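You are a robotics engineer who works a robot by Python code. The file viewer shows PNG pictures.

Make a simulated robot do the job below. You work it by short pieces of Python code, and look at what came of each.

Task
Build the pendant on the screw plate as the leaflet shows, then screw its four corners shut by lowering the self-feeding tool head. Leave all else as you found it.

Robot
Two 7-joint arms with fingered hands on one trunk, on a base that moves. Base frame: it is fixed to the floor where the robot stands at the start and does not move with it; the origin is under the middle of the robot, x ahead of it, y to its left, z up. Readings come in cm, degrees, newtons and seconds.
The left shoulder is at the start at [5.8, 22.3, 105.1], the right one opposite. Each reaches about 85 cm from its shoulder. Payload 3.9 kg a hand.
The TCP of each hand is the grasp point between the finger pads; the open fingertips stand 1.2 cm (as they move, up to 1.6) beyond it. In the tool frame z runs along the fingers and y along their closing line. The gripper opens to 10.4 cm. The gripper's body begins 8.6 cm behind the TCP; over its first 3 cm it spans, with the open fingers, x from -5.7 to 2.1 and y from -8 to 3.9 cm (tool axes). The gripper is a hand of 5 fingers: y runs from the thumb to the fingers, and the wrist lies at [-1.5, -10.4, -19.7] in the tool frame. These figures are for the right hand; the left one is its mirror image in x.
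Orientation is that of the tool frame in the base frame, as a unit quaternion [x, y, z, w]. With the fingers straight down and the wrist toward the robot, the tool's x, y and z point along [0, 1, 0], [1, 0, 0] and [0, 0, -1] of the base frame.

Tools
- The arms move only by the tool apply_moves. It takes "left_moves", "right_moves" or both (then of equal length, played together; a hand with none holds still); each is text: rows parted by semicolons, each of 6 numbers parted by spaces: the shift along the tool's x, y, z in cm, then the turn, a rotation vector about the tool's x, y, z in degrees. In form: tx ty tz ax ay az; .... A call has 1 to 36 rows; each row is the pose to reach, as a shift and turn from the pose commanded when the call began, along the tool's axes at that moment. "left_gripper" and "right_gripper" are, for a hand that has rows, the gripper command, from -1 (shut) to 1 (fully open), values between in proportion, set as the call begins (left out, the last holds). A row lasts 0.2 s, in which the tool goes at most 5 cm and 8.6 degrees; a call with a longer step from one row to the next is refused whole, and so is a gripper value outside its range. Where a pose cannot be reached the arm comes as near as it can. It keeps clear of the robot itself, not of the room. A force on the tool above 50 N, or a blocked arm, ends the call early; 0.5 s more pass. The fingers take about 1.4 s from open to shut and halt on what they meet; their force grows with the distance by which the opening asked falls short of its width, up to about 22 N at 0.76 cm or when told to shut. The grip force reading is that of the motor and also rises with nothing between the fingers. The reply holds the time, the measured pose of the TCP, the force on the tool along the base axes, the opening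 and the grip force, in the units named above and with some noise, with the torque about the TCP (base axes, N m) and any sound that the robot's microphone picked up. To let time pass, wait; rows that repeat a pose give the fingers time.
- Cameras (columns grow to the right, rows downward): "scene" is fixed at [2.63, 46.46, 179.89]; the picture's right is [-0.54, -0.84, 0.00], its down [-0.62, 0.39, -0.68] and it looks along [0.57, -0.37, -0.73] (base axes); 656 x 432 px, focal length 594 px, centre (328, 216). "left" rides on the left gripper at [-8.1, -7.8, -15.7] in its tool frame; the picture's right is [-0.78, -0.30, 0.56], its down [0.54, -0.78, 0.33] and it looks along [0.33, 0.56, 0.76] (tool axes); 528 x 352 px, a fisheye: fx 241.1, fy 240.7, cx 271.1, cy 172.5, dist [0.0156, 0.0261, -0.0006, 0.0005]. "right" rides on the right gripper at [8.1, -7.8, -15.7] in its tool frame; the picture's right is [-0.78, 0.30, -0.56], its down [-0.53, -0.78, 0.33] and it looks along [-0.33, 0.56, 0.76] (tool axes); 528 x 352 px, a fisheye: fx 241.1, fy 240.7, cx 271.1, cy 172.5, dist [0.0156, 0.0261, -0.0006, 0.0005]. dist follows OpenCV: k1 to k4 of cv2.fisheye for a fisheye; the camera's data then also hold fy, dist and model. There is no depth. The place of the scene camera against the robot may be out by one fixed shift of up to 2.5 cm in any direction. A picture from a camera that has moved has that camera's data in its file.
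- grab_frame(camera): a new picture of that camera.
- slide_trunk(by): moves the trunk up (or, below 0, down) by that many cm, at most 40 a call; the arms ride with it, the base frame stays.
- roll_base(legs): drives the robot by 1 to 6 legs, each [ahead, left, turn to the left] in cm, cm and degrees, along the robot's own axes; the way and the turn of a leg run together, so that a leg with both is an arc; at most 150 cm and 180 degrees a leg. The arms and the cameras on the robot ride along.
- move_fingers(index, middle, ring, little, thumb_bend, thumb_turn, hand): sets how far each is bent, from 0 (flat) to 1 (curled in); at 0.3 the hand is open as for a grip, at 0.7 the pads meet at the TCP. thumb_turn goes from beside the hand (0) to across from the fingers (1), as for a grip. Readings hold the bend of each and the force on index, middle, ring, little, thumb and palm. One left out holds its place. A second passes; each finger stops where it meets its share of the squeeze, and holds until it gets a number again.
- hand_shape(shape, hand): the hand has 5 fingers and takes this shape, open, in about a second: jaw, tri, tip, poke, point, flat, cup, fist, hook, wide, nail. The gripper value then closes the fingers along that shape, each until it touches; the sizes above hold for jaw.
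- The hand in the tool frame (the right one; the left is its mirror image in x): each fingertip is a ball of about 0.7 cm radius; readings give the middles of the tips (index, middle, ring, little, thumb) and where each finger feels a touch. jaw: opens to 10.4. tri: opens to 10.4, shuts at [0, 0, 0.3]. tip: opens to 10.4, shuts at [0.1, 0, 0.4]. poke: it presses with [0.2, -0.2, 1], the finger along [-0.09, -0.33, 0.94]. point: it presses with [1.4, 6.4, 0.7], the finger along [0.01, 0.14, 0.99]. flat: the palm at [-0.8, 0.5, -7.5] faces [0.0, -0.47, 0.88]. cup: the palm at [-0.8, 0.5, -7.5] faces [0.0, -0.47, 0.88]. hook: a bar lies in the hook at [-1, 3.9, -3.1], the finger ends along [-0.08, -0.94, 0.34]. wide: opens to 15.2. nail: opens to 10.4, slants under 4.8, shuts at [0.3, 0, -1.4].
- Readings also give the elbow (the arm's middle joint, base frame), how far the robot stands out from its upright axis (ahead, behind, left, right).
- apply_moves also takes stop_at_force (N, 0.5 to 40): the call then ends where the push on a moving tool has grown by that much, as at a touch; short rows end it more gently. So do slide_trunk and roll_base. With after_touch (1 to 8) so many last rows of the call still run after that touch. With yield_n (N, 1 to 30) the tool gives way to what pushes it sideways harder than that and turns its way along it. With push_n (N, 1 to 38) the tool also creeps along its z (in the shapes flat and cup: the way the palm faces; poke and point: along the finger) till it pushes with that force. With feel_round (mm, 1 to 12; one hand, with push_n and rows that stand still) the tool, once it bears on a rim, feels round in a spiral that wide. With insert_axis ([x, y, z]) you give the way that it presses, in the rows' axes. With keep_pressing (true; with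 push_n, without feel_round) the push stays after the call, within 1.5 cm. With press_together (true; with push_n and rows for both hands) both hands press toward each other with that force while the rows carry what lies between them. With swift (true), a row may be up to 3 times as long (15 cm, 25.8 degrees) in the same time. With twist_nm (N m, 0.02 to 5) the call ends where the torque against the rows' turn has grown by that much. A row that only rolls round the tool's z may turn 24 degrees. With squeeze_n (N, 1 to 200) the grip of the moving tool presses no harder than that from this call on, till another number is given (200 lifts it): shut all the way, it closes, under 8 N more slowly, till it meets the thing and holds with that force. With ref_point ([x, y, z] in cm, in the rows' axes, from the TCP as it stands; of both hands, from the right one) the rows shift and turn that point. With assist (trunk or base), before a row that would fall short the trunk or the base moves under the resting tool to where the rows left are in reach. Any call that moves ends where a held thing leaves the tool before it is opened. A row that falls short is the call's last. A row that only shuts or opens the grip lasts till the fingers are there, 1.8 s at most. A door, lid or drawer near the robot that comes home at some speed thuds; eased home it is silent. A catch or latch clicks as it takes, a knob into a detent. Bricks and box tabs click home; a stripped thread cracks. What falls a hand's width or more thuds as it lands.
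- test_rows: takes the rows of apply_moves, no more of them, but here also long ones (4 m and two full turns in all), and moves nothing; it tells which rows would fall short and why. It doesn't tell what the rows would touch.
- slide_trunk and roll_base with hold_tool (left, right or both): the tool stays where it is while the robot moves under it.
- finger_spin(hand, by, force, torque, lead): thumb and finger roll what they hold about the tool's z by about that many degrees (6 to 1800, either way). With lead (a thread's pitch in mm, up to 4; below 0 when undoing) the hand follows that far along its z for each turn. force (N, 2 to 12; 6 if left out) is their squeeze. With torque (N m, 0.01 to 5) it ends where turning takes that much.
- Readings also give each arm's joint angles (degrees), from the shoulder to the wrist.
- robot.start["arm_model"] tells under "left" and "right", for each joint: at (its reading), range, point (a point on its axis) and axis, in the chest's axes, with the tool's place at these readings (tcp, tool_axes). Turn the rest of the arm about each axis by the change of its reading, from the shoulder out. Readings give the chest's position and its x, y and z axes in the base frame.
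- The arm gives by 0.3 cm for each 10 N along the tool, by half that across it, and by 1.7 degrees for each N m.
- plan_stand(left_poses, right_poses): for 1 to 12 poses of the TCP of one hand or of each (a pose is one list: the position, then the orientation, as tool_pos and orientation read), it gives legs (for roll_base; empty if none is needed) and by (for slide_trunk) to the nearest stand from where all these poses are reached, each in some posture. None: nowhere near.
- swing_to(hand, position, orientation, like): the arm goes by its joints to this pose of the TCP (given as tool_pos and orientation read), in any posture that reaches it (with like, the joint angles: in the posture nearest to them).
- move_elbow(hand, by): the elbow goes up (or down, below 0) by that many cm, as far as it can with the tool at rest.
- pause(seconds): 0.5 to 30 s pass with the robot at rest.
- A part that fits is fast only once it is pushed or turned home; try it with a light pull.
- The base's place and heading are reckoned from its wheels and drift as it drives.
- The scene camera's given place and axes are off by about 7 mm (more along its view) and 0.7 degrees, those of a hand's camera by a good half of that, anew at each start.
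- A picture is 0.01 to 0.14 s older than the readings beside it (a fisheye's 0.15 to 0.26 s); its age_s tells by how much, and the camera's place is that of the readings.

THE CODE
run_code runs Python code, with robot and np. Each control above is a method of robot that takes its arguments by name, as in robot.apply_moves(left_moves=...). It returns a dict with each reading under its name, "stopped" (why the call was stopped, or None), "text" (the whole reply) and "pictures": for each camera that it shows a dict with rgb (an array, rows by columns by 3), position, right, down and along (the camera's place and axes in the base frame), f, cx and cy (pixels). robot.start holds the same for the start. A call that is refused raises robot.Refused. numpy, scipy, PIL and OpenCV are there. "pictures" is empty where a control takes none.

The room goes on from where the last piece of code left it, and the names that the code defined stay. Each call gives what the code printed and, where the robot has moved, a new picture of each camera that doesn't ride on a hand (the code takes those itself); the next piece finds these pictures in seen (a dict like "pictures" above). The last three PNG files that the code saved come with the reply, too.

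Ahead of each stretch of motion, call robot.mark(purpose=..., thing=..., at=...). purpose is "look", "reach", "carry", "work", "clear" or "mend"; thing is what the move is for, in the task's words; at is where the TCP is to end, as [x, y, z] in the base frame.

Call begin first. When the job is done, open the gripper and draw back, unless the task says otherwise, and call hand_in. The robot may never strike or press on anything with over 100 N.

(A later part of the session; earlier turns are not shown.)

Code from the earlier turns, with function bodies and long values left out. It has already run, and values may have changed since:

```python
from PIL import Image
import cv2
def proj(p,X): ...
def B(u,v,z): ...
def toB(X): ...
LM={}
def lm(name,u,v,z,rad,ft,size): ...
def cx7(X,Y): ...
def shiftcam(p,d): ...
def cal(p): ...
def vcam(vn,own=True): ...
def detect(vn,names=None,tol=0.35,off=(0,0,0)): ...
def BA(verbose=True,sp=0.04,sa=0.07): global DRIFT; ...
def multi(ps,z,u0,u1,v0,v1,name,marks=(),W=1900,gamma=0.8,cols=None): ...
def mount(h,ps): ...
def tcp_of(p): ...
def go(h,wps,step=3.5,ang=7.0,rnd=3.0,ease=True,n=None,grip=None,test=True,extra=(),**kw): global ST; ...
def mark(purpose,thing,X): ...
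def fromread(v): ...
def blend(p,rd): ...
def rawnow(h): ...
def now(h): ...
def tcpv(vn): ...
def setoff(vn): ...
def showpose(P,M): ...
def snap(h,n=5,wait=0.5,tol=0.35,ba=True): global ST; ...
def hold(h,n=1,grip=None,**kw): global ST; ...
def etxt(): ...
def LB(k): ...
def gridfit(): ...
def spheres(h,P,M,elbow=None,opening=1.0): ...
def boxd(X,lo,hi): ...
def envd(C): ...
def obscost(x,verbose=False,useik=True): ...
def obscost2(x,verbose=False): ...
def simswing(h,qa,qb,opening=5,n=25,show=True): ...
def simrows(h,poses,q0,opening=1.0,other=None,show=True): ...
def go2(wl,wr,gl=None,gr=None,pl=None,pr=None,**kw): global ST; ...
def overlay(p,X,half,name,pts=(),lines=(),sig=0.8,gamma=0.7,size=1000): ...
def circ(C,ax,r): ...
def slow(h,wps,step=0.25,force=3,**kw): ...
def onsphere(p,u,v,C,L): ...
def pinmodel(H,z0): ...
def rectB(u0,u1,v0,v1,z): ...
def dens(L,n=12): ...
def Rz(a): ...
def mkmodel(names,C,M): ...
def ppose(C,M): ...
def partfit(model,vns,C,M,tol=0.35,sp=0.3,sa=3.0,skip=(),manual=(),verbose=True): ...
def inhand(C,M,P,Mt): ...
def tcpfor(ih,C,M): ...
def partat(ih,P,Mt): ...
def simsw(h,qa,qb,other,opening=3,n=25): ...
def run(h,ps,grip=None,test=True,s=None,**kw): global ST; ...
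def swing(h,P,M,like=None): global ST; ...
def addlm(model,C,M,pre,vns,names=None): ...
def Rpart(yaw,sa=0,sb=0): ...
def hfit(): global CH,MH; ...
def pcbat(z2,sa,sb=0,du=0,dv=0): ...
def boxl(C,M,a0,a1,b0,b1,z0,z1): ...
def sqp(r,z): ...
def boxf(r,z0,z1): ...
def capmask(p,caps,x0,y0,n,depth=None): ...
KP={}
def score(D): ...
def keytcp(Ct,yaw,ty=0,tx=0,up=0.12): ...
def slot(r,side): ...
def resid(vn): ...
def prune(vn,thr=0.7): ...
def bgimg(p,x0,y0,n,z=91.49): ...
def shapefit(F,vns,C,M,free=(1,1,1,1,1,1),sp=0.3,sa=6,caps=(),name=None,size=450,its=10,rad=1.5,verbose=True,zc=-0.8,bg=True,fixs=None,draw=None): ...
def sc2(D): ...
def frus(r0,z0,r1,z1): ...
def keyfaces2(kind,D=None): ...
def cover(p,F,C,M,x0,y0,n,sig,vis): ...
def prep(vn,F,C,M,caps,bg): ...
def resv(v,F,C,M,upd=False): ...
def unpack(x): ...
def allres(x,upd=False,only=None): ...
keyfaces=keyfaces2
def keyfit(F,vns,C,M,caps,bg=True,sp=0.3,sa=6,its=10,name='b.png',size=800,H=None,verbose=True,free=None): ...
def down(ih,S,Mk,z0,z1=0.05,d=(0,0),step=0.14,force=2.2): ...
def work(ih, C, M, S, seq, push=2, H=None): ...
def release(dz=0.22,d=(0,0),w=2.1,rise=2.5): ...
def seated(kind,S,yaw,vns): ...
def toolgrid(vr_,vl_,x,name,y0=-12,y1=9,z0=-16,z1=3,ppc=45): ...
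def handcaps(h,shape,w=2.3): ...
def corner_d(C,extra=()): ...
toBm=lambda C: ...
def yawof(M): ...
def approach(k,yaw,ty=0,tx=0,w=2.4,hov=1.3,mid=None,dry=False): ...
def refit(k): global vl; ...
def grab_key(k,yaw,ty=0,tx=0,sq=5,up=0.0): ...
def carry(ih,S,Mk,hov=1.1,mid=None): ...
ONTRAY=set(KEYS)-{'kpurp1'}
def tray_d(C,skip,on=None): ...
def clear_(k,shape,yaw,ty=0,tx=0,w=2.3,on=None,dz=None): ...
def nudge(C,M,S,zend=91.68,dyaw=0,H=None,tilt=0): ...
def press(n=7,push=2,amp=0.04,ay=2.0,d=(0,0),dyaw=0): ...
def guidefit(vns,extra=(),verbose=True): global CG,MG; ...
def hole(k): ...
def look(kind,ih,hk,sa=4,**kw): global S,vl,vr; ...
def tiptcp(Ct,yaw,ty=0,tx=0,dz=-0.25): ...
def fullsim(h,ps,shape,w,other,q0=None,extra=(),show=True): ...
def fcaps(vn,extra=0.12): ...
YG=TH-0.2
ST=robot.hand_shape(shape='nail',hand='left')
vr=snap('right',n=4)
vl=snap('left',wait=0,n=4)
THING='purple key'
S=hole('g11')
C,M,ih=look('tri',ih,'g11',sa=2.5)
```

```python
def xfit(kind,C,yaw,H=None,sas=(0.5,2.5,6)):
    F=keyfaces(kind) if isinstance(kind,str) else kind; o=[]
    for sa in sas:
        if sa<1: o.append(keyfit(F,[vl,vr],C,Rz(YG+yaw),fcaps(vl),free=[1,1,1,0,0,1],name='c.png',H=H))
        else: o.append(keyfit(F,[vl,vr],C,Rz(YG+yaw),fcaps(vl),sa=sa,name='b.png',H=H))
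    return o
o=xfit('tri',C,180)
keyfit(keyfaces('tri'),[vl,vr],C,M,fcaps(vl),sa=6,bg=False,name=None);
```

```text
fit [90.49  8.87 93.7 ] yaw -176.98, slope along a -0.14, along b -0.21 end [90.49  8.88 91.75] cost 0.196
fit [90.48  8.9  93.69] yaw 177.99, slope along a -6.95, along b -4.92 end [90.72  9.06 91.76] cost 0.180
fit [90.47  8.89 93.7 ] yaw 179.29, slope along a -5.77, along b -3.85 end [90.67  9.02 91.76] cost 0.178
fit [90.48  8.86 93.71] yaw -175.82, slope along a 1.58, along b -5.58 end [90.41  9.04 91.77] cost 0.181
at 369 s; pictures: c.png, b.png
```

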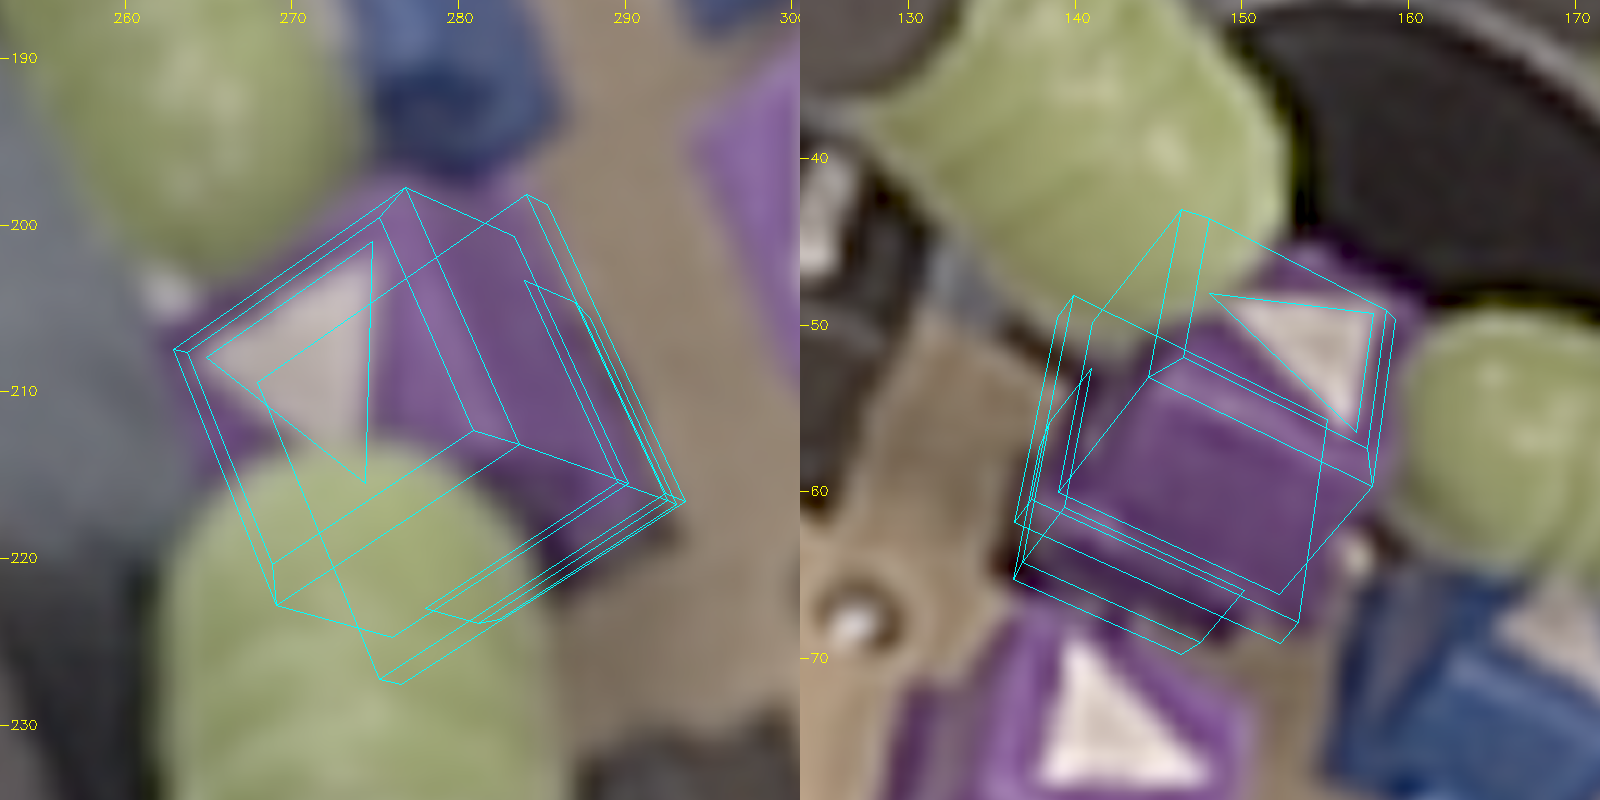

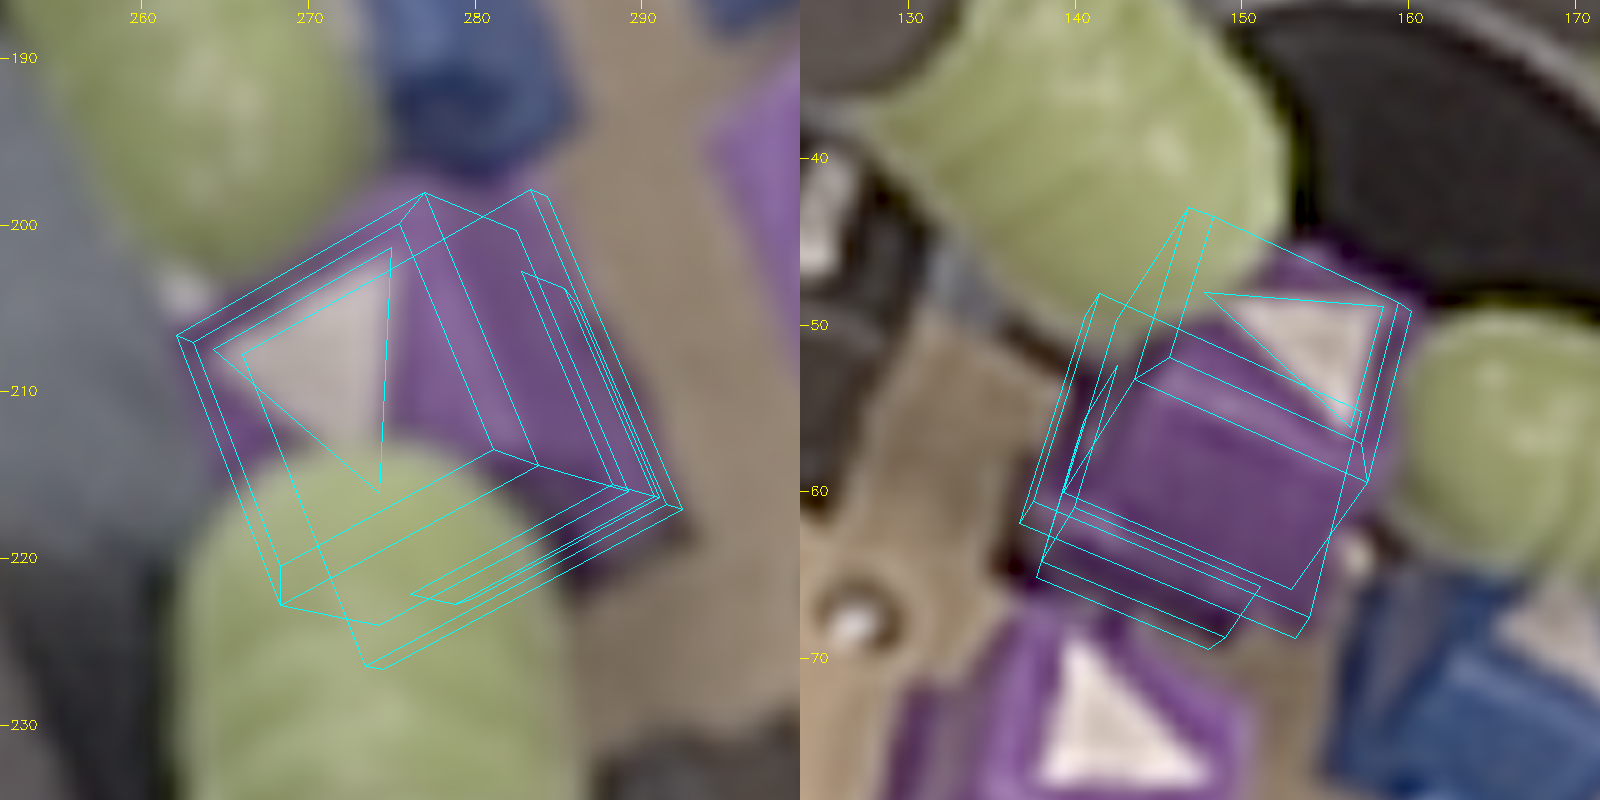

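```python
vl=snap('left',n=10,wait=0); vr=snap('right',wait=0,n=10)
def lum(p,X,half,size=900,lo=None,hi=None,lines=(),ch=None):
    uv=proj(p,X); x0,y0=int(uv[0]-half),int(uv[1]-half); s=size/(2*half)
    a=p['rgbf']; a=a@np.array([.299,.587,.114]) if ch is None else a@np.array(ch,float)
    g=(np.arange(size)+.5)/s-.5; mx,my=np.meshgrid((x0+g).astype(np.float32),(y0+g).astype(np.float32))
    a=cv2.remap(a.astype(np.float32),mx,my,cv2.INTER_LANCZOS4)
    lo=np.percentile(a,1) if lo is None else lo; hi=np.percentile(a,80) if hi is None else hi
    a=np.repeat((np.clip((a-lo)/(hi-lo),0,1)**0.8*255).astype(np.uint8)[...,None],3,2).copy()
    for x in range((x0//5+1)*5,x0+2*half,5): U=int((x-x0+.5)*s); cv2.line(a,(U,0),(U,8),(255,255,0),1); cv2.putText(a,str(x),(U-12,22),0,0.45,(255,255,0),1)
    for y in range((y0//5+1)*5,y0+2*half,5): U=int((y-y0+.5)*s); cv2.line(a,(0,U),(8,U),(255,255,0),1); cv2.putText(a,str(y),(10,U+4),0,0.45,(255,255,0),1)
    for L in lines: cv2.polylines(a,[((proj(p,np.array(L))-[x0,y0]+.5)*s).astype(np.int32)],False,(255,0,0),1)
    return a
o=xfit('tri',C,180)
Image.fromarray(np.hstack([lum(vcam(v),C-[0,0,0.9],20) for v in (vl,vr)])).save('d.png')
```

```text
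L134 landmarks 10 TCP [90.76  9.34 92.39] yaw -0.32 zax [-0.0059, 0.0089] VD [-0.03 -0.02  0.03  0.    0.01  0.02] F [-0.31 -0.44 -0.3 ] w 0.9
R135 landmarks 9 TCP [100.65  -5.61  96.15] yaw 63.47 zax [0.3385, 0.0625] VD [-0.04  0.06 -0.02  0.03  0.    0.02] F [ 0.48  0.3  -0.5 ] w 1.15
fit [90.5   8.89 93.68] yaw -178.94, slope along a -0.11, along b -0.14 end [90.51  8.9  91.73] cost 0.194
fit [90.47  8.88 93.7 ] yaw -179.83, slope along a -6.01, along b -3.75 end [90.68  9.   91.76] cost 0.173
fit [90.49  8.88 93.69] yaw 179.96, slope along a -5.58, along b -4.97 end [90.68  9.05 91.75] cost 0.172
at 369 s; pictures: c.png, b.png, d.png
```

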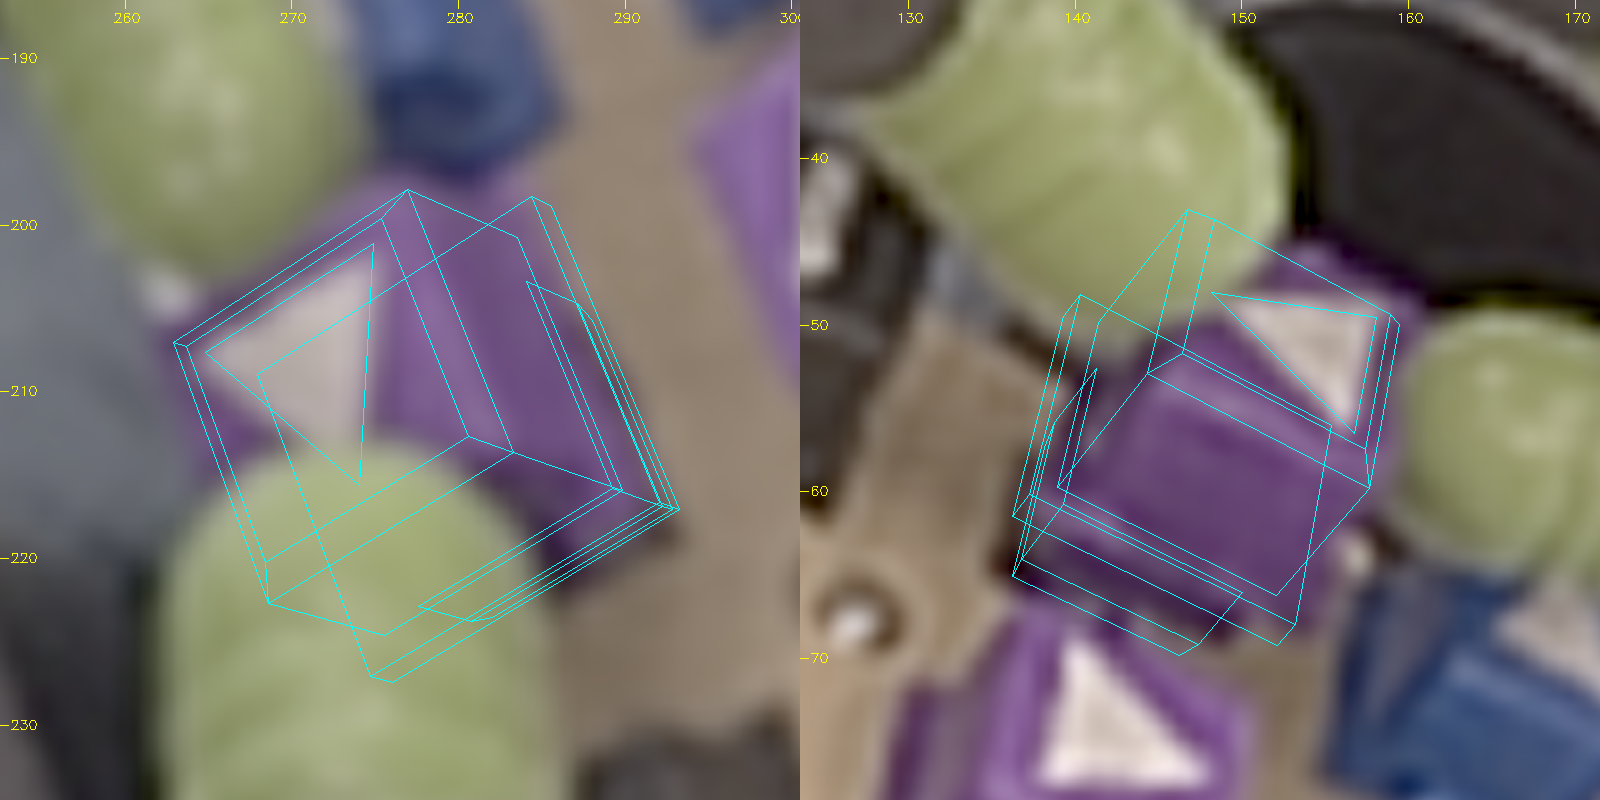

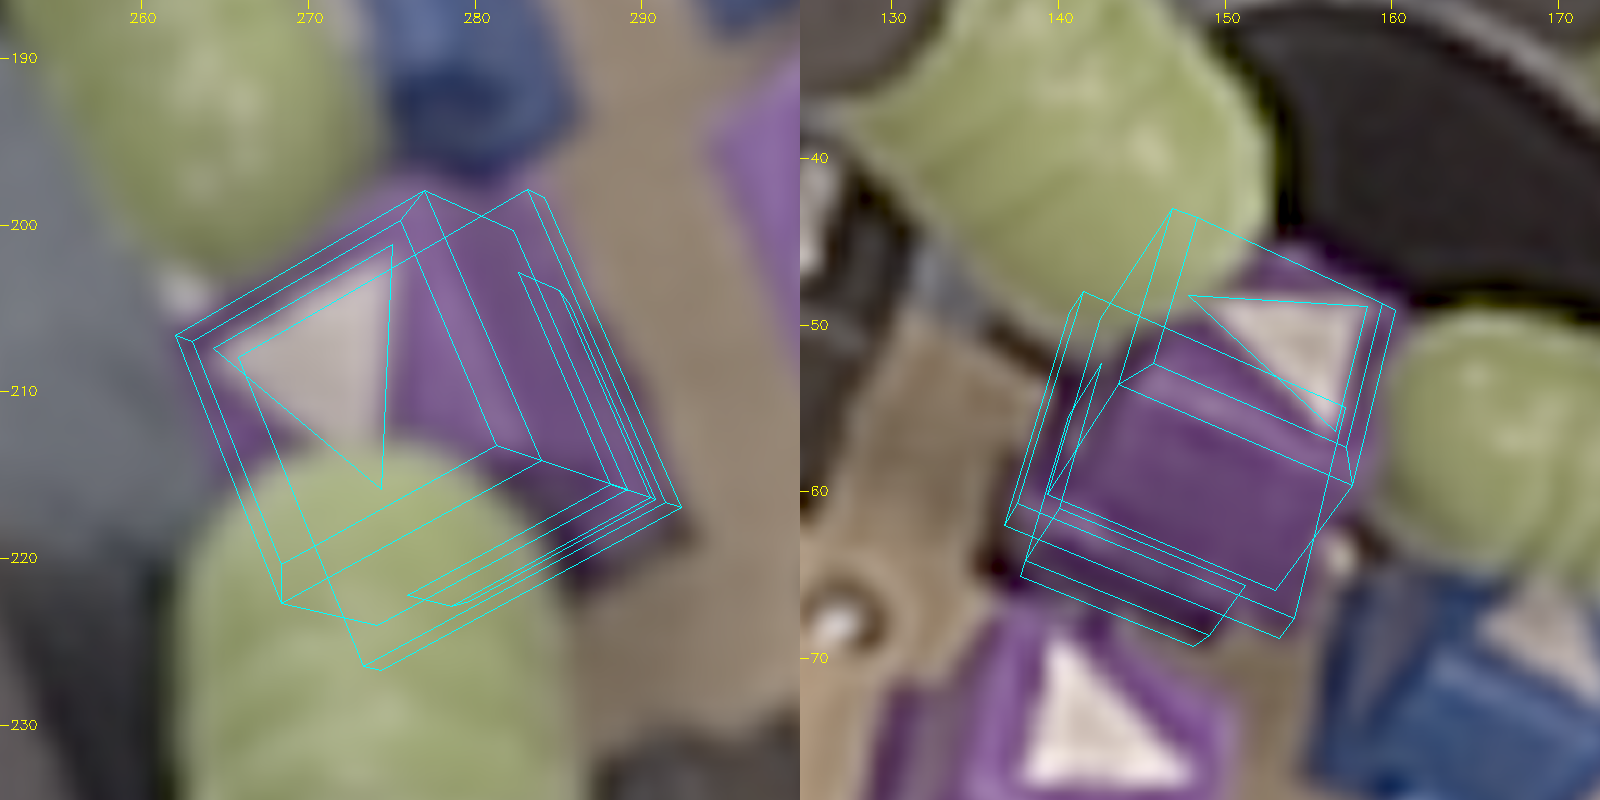

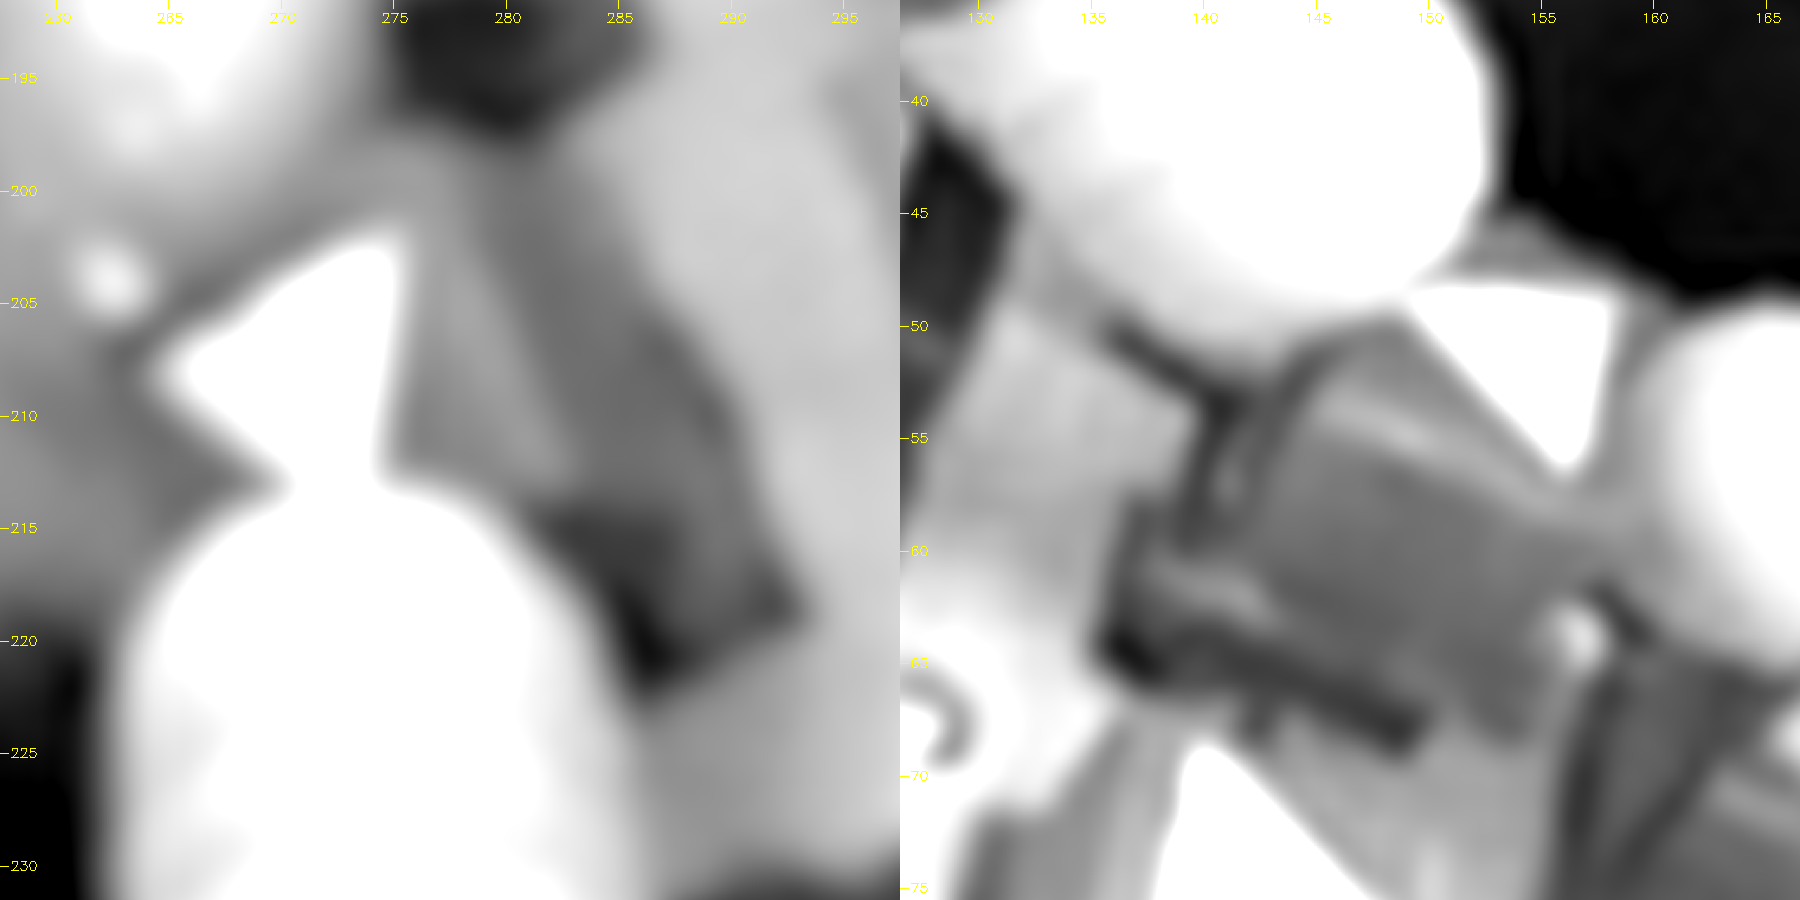

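```python
C,M=o[2]
mark('work',THING,tcpv(vl)[0]+B(0,0.1,-0.5))
nudge(C,M,S,zend=91.7,tilt=0.85)
ih=inhand(C,M,*tcpv(vl))
C,M,ih=look('tri',ih,'g11',sa=2.5)
o=xfit('tri',C,180,sas=(0.5,4))
```

```text
nudge [-0.17  0.04 -0.05]
left t 369.2 B [90.63  9.52 92.25] yaw -0.7 zax [-0.09 -0.06 -0.99] F [-0.04  0.73 -0.4 ] T [-0.01 -0.01  0.01] w 0.9 gf 4.7 ff [4.7, 0.1, 0.1, 0.0, 4.7, 0.0]
   q [108.2, 16.9, -87.8, 75.0, 70.4, -76.9, 61.2] elbow [ 64.17  37.27 109.46] tips [-0.36, 1.12, -1.34] [-0.28, -1.44, -1.51] stopped: None
L136 landmarks 9 TCP [90.6   9.45 92.39] yaw -0.58 zax [-0.0856, -0.0613] VD [ 0.03  0.02 -0.04  0.02 -0.02  0.01] F [ 0.15  0.68 -1.2 ] w 0.9
R137 landmarks 9 TCP [100.65  -5.62  96.18] yaw 63.49 zax [0.3384, 0.0619] VD [-0.09  0.04  0.01  0.    0.04  0.02] F [ 0.26 -0.67  0.1 ] w 1.15
[-0.21, 0.05, -0.25] [4.6, 0.0, 0.0, 0.0, 4.7, 0.0] [-0.36, 1.12, -1.34] [-0.28, -1.44, -1.51]
fit [90.47  9.12 93.65] yaw -179.09, slope along a -2.33, along b -0.89 end [90.54  9.15 91.7 ] cost 0.179
target [90.49  9.08 92.73] in hand [-0.41 -0.24 -1.21]
fit [90.47  9.11 93.66] yaw -178.01, slope along a -0.06, along b -0.04 end [90.47  9.11 91.71] cost 0.180
fit [90.44  9.08 93.69] yaw -178.21, slope along a -1.87, along b -1.50 end [90.51  9.13 91.74] cost 0.182
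at 370 s; pictures: scene, c.png, b.png
```

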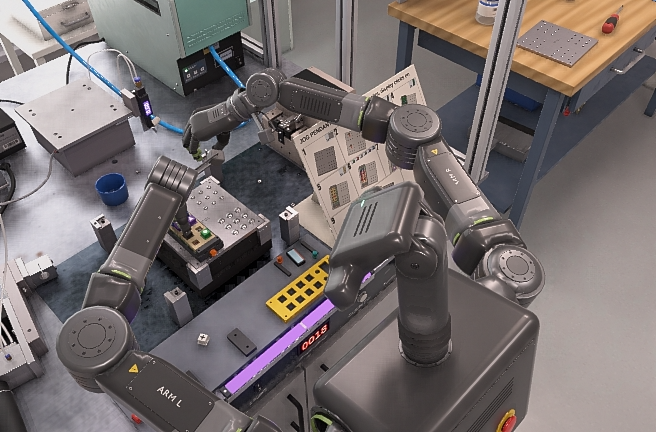

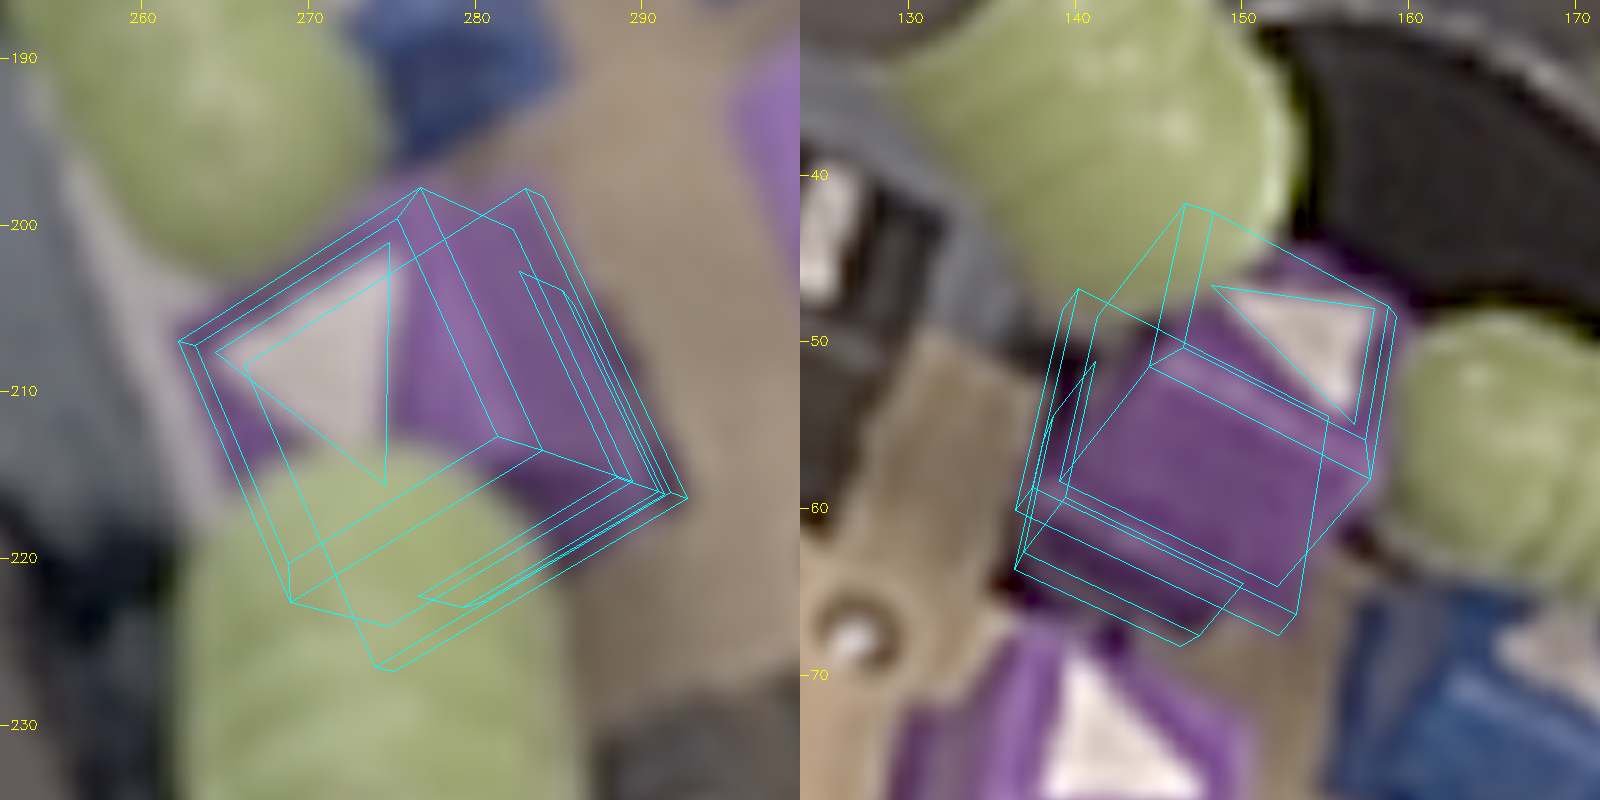

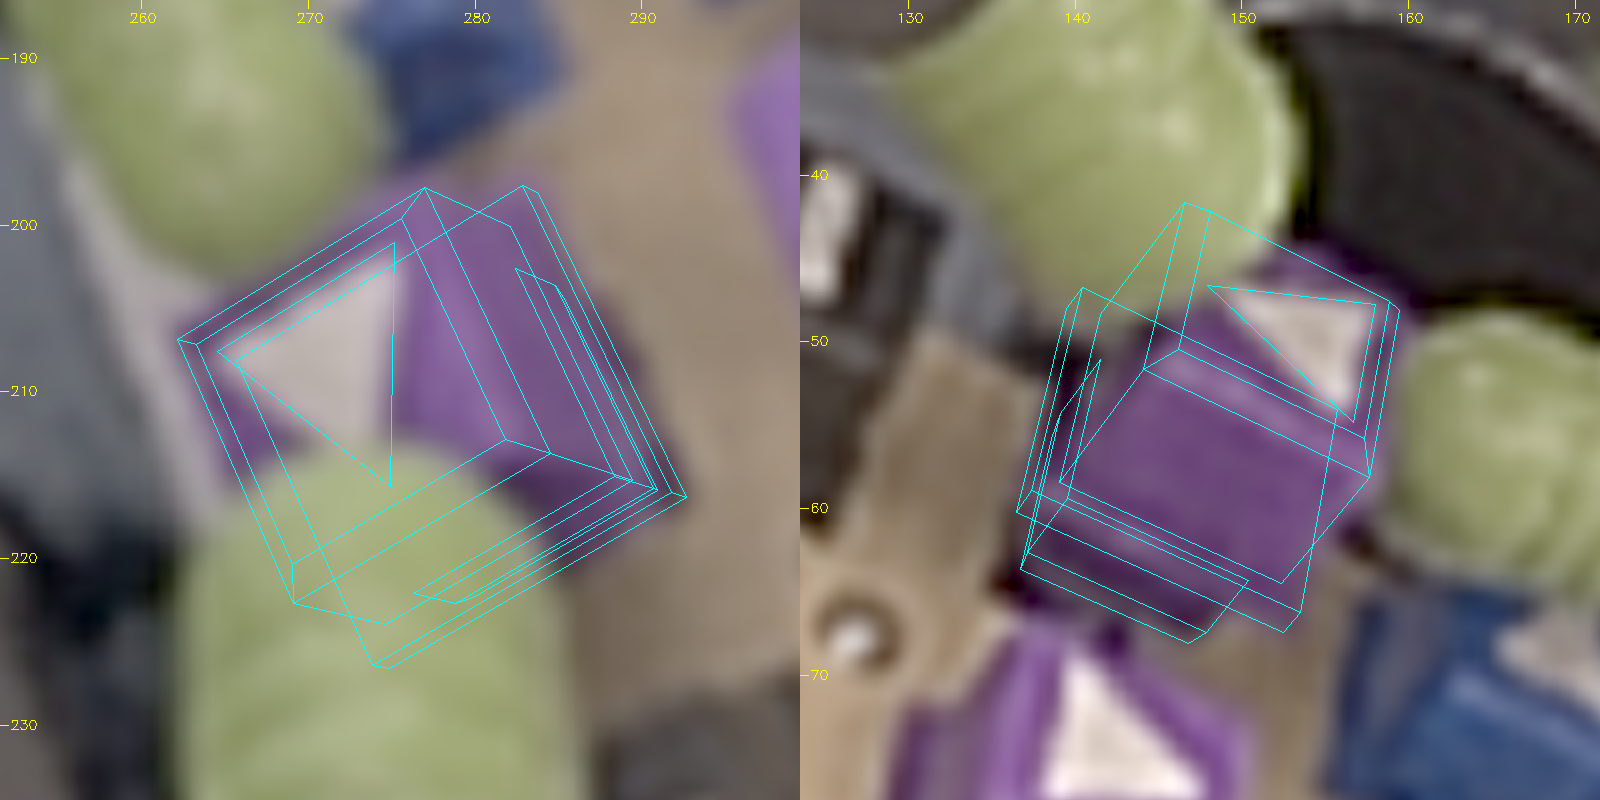

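```python
z=press(n=8,d=(-0.03,-0.05),dyaw=-1.0)
C,M,ih=look('tri',ih,'g11',sa=2.5)
```

```text
left t 371.7 B [90.56  9.49 92.06] yaw -1.5 zax [-0.09 -0.06 -0.99] F [-0.04  0.73  2.  ] T [-0.04 -0.03  0.01] w 0.9 gf 5.1 ff [6.5, 0.0, 0.1, 0.1, 5.2, 0.0]
   q [107.6, 17.0, -87.4, 74.9, 70.2, -76.6, 60.2] elbow [ 64.38  37.27 108.66] tips [-0.36, 1.12, -1.34] [-0.28, -1.44, -1.51] stopped: None
sank 0.3
L138 landmarks 10 TCP [90.56  9.35 92.11] yaw -1.56 zax [-0.088, -0.0611] VD [ 0.02 -0.03 -0.02 -0.    0.02  0.04] F [ 0.99 -1.04  0.5 ] w 0.9
R139 landmarks 9 TCP [100.64  -5.58  96.16] yaw 63.50 zax [0.3386, 0.0618] VD [-0.12  0.02  0.04  0.01  0.03  0.02] F [-0.55 -0.18 -0.3 ] w 1.15
[0.04, 0.38, 1.27] [6.4, 0.0, 0.1, 0.1, 5.3, 0.0] [-0.36, 1.12, -1.34] [-0.28, -1.44, -1.51]
fit [90.39  9.01 93.39] yaw 177.66, slope along a -5.21, along b 0.48 end [90.56  8.98 91.45] cost 0.162
target [90.52  9.09 92.73] in hand [-0.42 -0.27 -1.24]
at 372 s; pictures: scene, b.png
```

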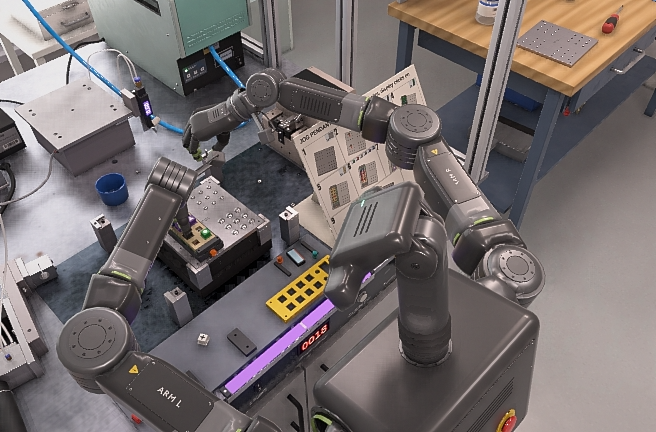

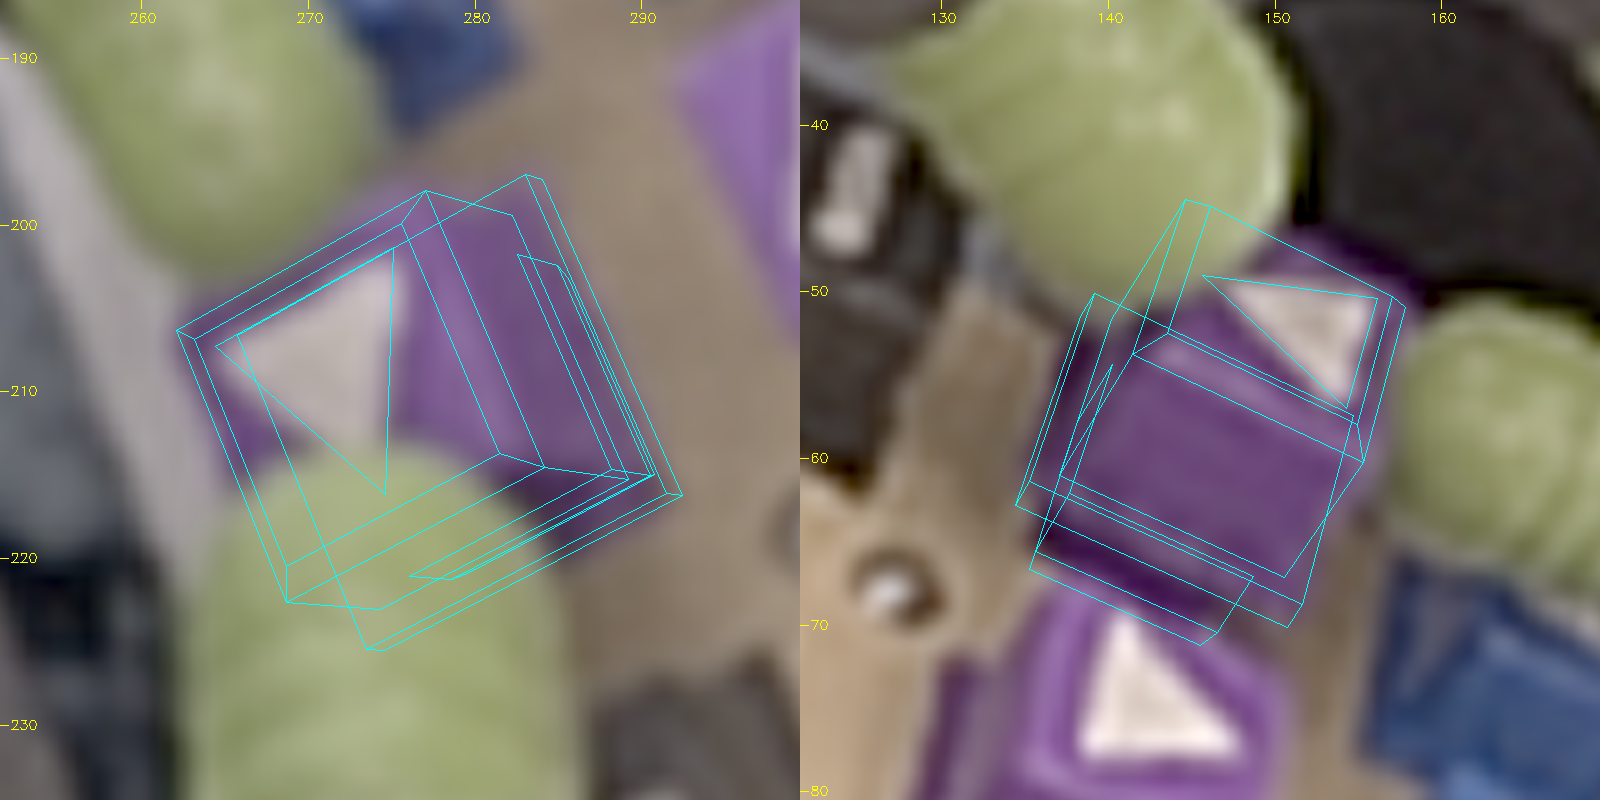

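```python
print(ST['left_touch'], ST['left_finger forces'])
o=xfit('tri',C,180,sas=(0.5,4))
Image.fromarray(np.hstack([overlay(vcam(v),C-[0,0,0.6],42,None,size=900,gamma=0.6) for v in (vl,vr)])).save('d.png')
```

```text
[[-0.14, 0.81, -0.73], None, None, None, [-0.11, -0.93, -0.82]] [6.4, 0.0, 0.1, 0.1, 5.3, 0.0]
fit [90.39  9.   93.4 ] yaw 179.85, slope along a -0.05, along b -0.05 end [90.4   9.   91.45] cost 0.170
fit [90.39  9.02 93.37] yaw 177.50, slope along a -5.07, along b 0.15 end [90.57  9.01 91.43] cost 0.164
at 372 s; pictures: c.png, b.png, d.png
```

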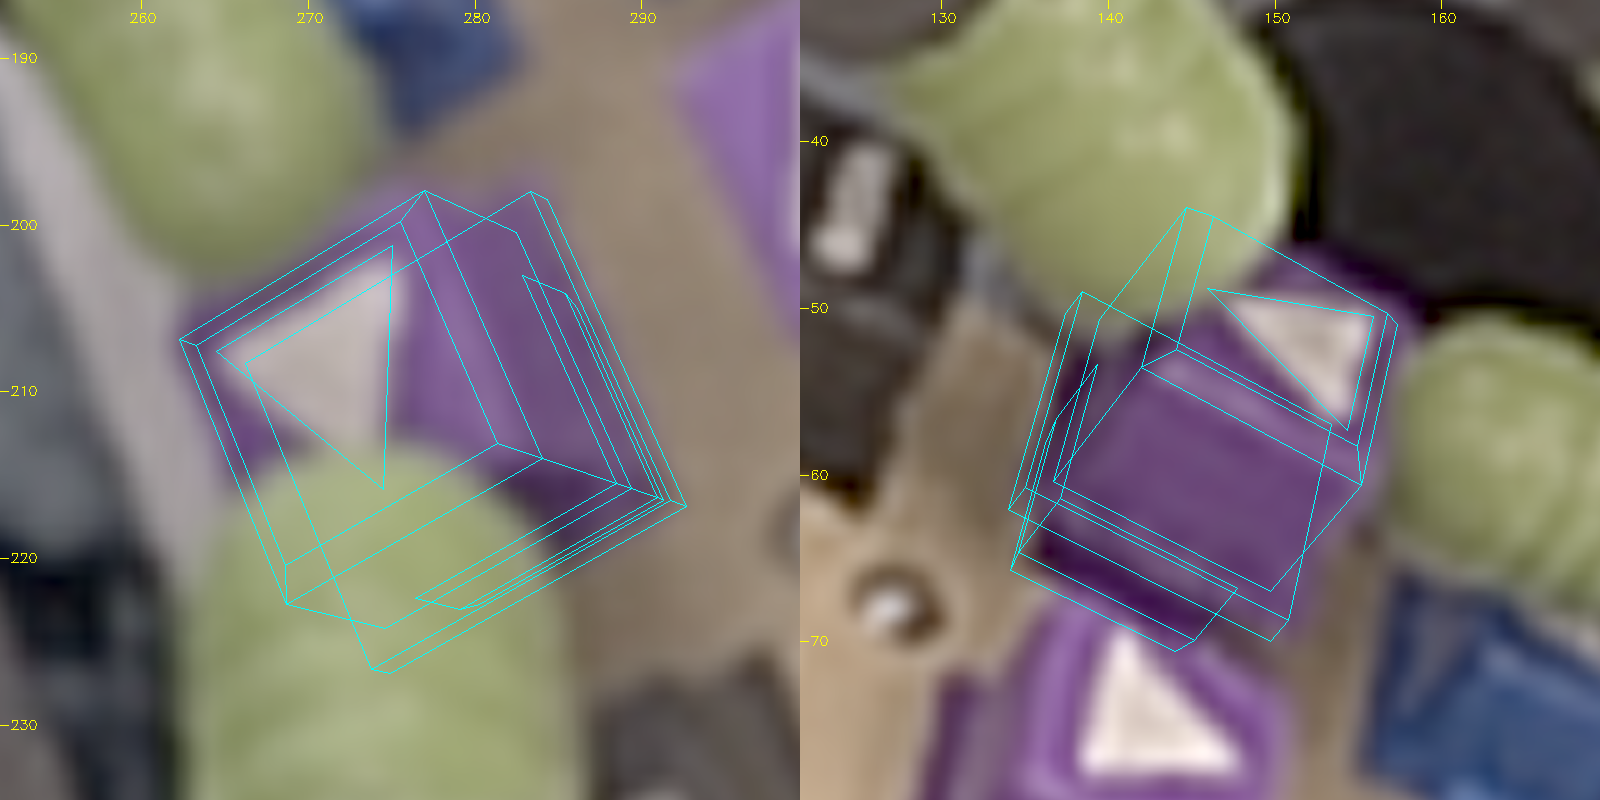

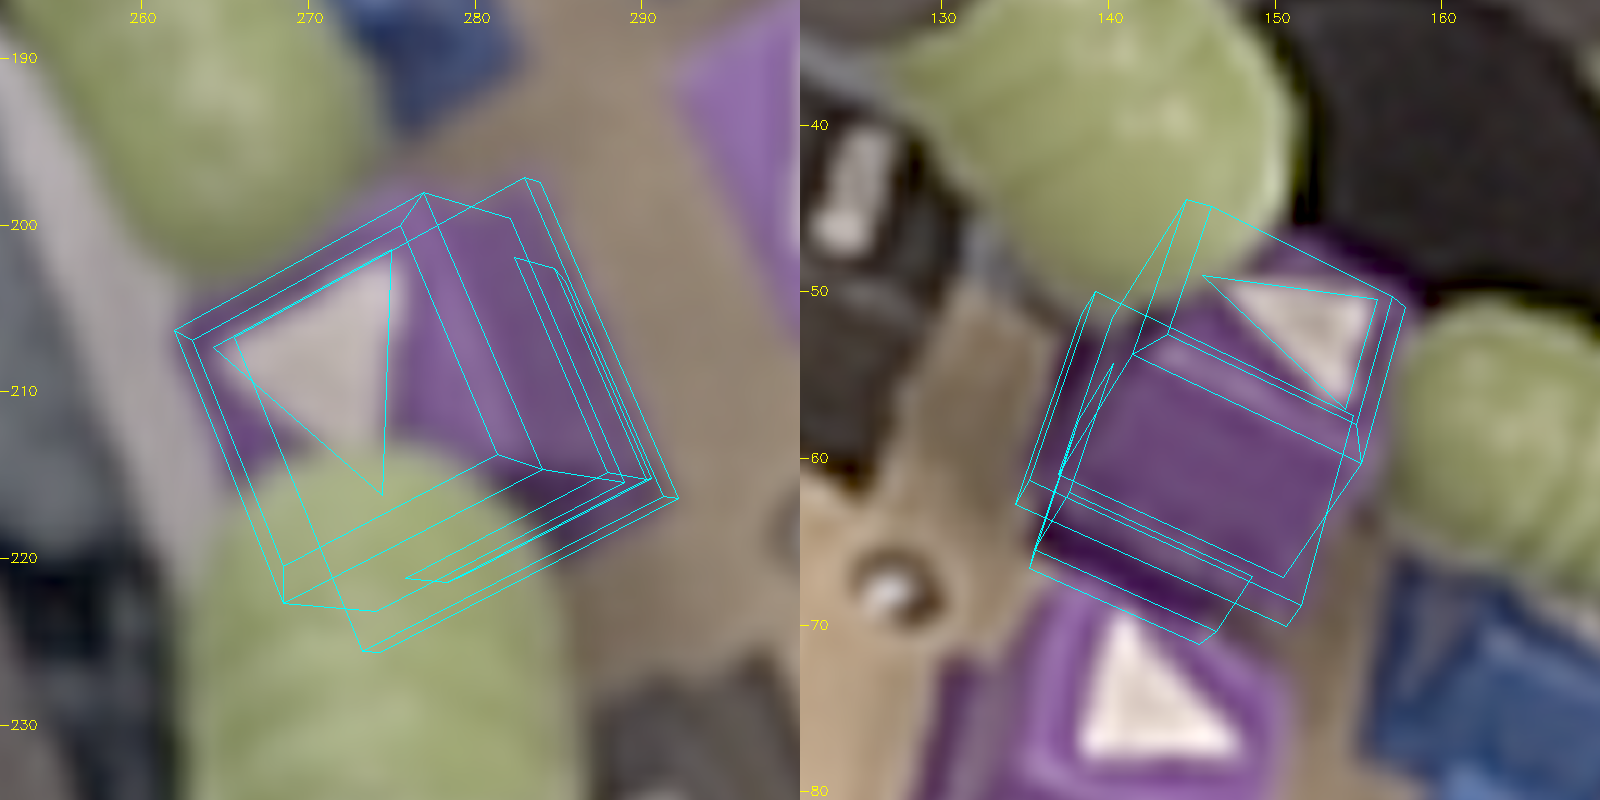

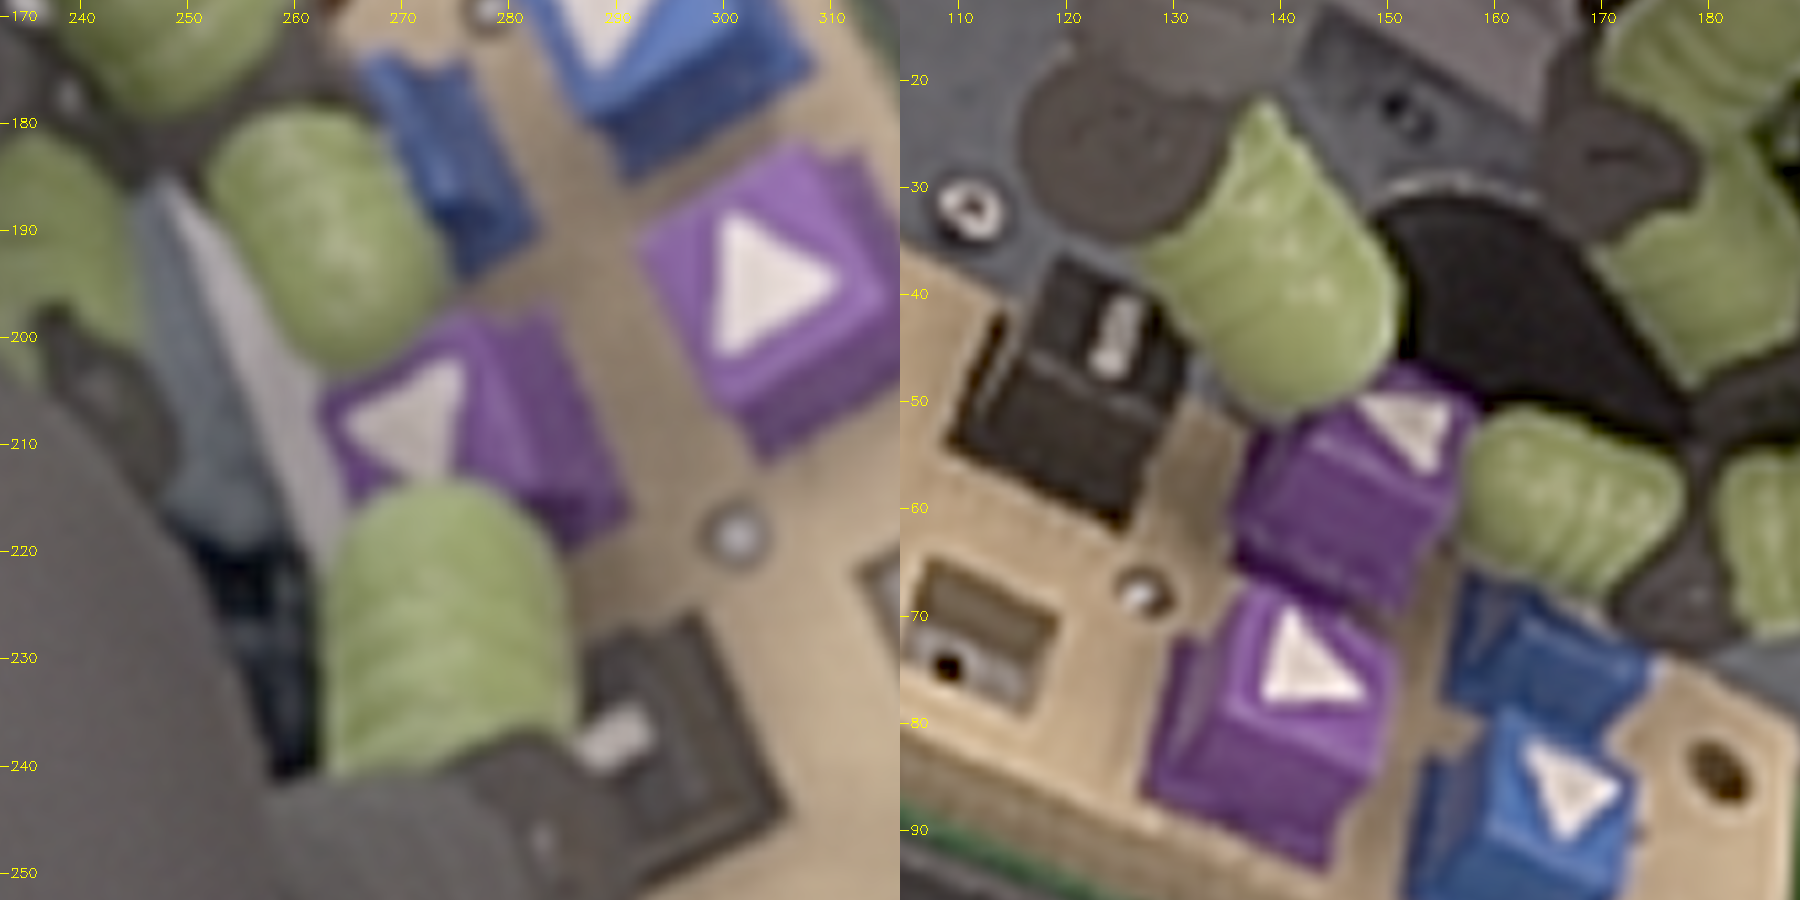

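```python
C,M=o[1]
nudge(C,M,S+B(0,0.0,0),zend=91.6,tilt=0.3,dyaw=1.0)
C,M,ih=look('tri',ih,'g11',sa=2.5)
print(ST['left_touch'])
o=xfit('tri',C,180,sas=(0.5,4))
```

```text
nudge [-0.05  0.07  0.17]
left t 373.0 B [90.59  9.55 92.15] yaw -0.9 zax [-0.12 -0.06 -0.99] F [0.16 0.27 0.3 ] T [ 0.02  0.01 -0.01] w 0.89 gf 5.1 ff [4.9, 0.0, 0.0, 0.1, 5.1, 0.1]
   q [107.7, 16.4, -86.9, 73.2, 71.7, -77.8, 59.3] elbow [ 64.29  36.62 108.98] tips [-0.36, 1.12, -1.34] [-0.28, -1.44, -1.51] stopped: None
L140 landmarks 10 TCP [90.52  9.48 92.18] yaw -0.91 zax [-0.118, -0.0616] VD [ 0.05  0.02 -0.02  0.01 -0.01  0.05] F [ 0.11 -0.43  0.9 ] w 0.89
R141 landmarks 10 TCP [100.64  -5.62  96.17] yaw 63.45 zax [0.339, 0.0619] VD [-0.04 -0.01  0.01  0.02 -0.   -0.  ] F [0.08 0.8  0.6 ] w 1.15
[-0.16, -0.19, 1.03] [5.2, 0.0, 0.0, 0.0, 5.2, 0.0] [-0.36, 1.12, -1.34] [-0.28, -1.44, -1.51]
fit [90.4   9.14 93.47] yaw 179.96, slope along a -1.28, along b -0.99 end [90.45  9.18 91.52] cost 0.164
target [90.52  9.1  92.73] in hand [-0.42 -0.26 -1.24]
[[-0.02, 0.69, -0.86], None, None, None, [-0.13, -0.85, -0.89]]
fit [90.41  9.14 93.47] yaw -179.14, slope along a 0.01, along b -0.07 end [90.41  9.14 91.52] cost 0.166
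fit [90.41  9.14 93.47] yaw 179.72, slope along a -0.32, along b -0.86 end [90.42  9.17 91.52] cost 0.163
at 374 s; pictures: scene, c.png, b.png
```

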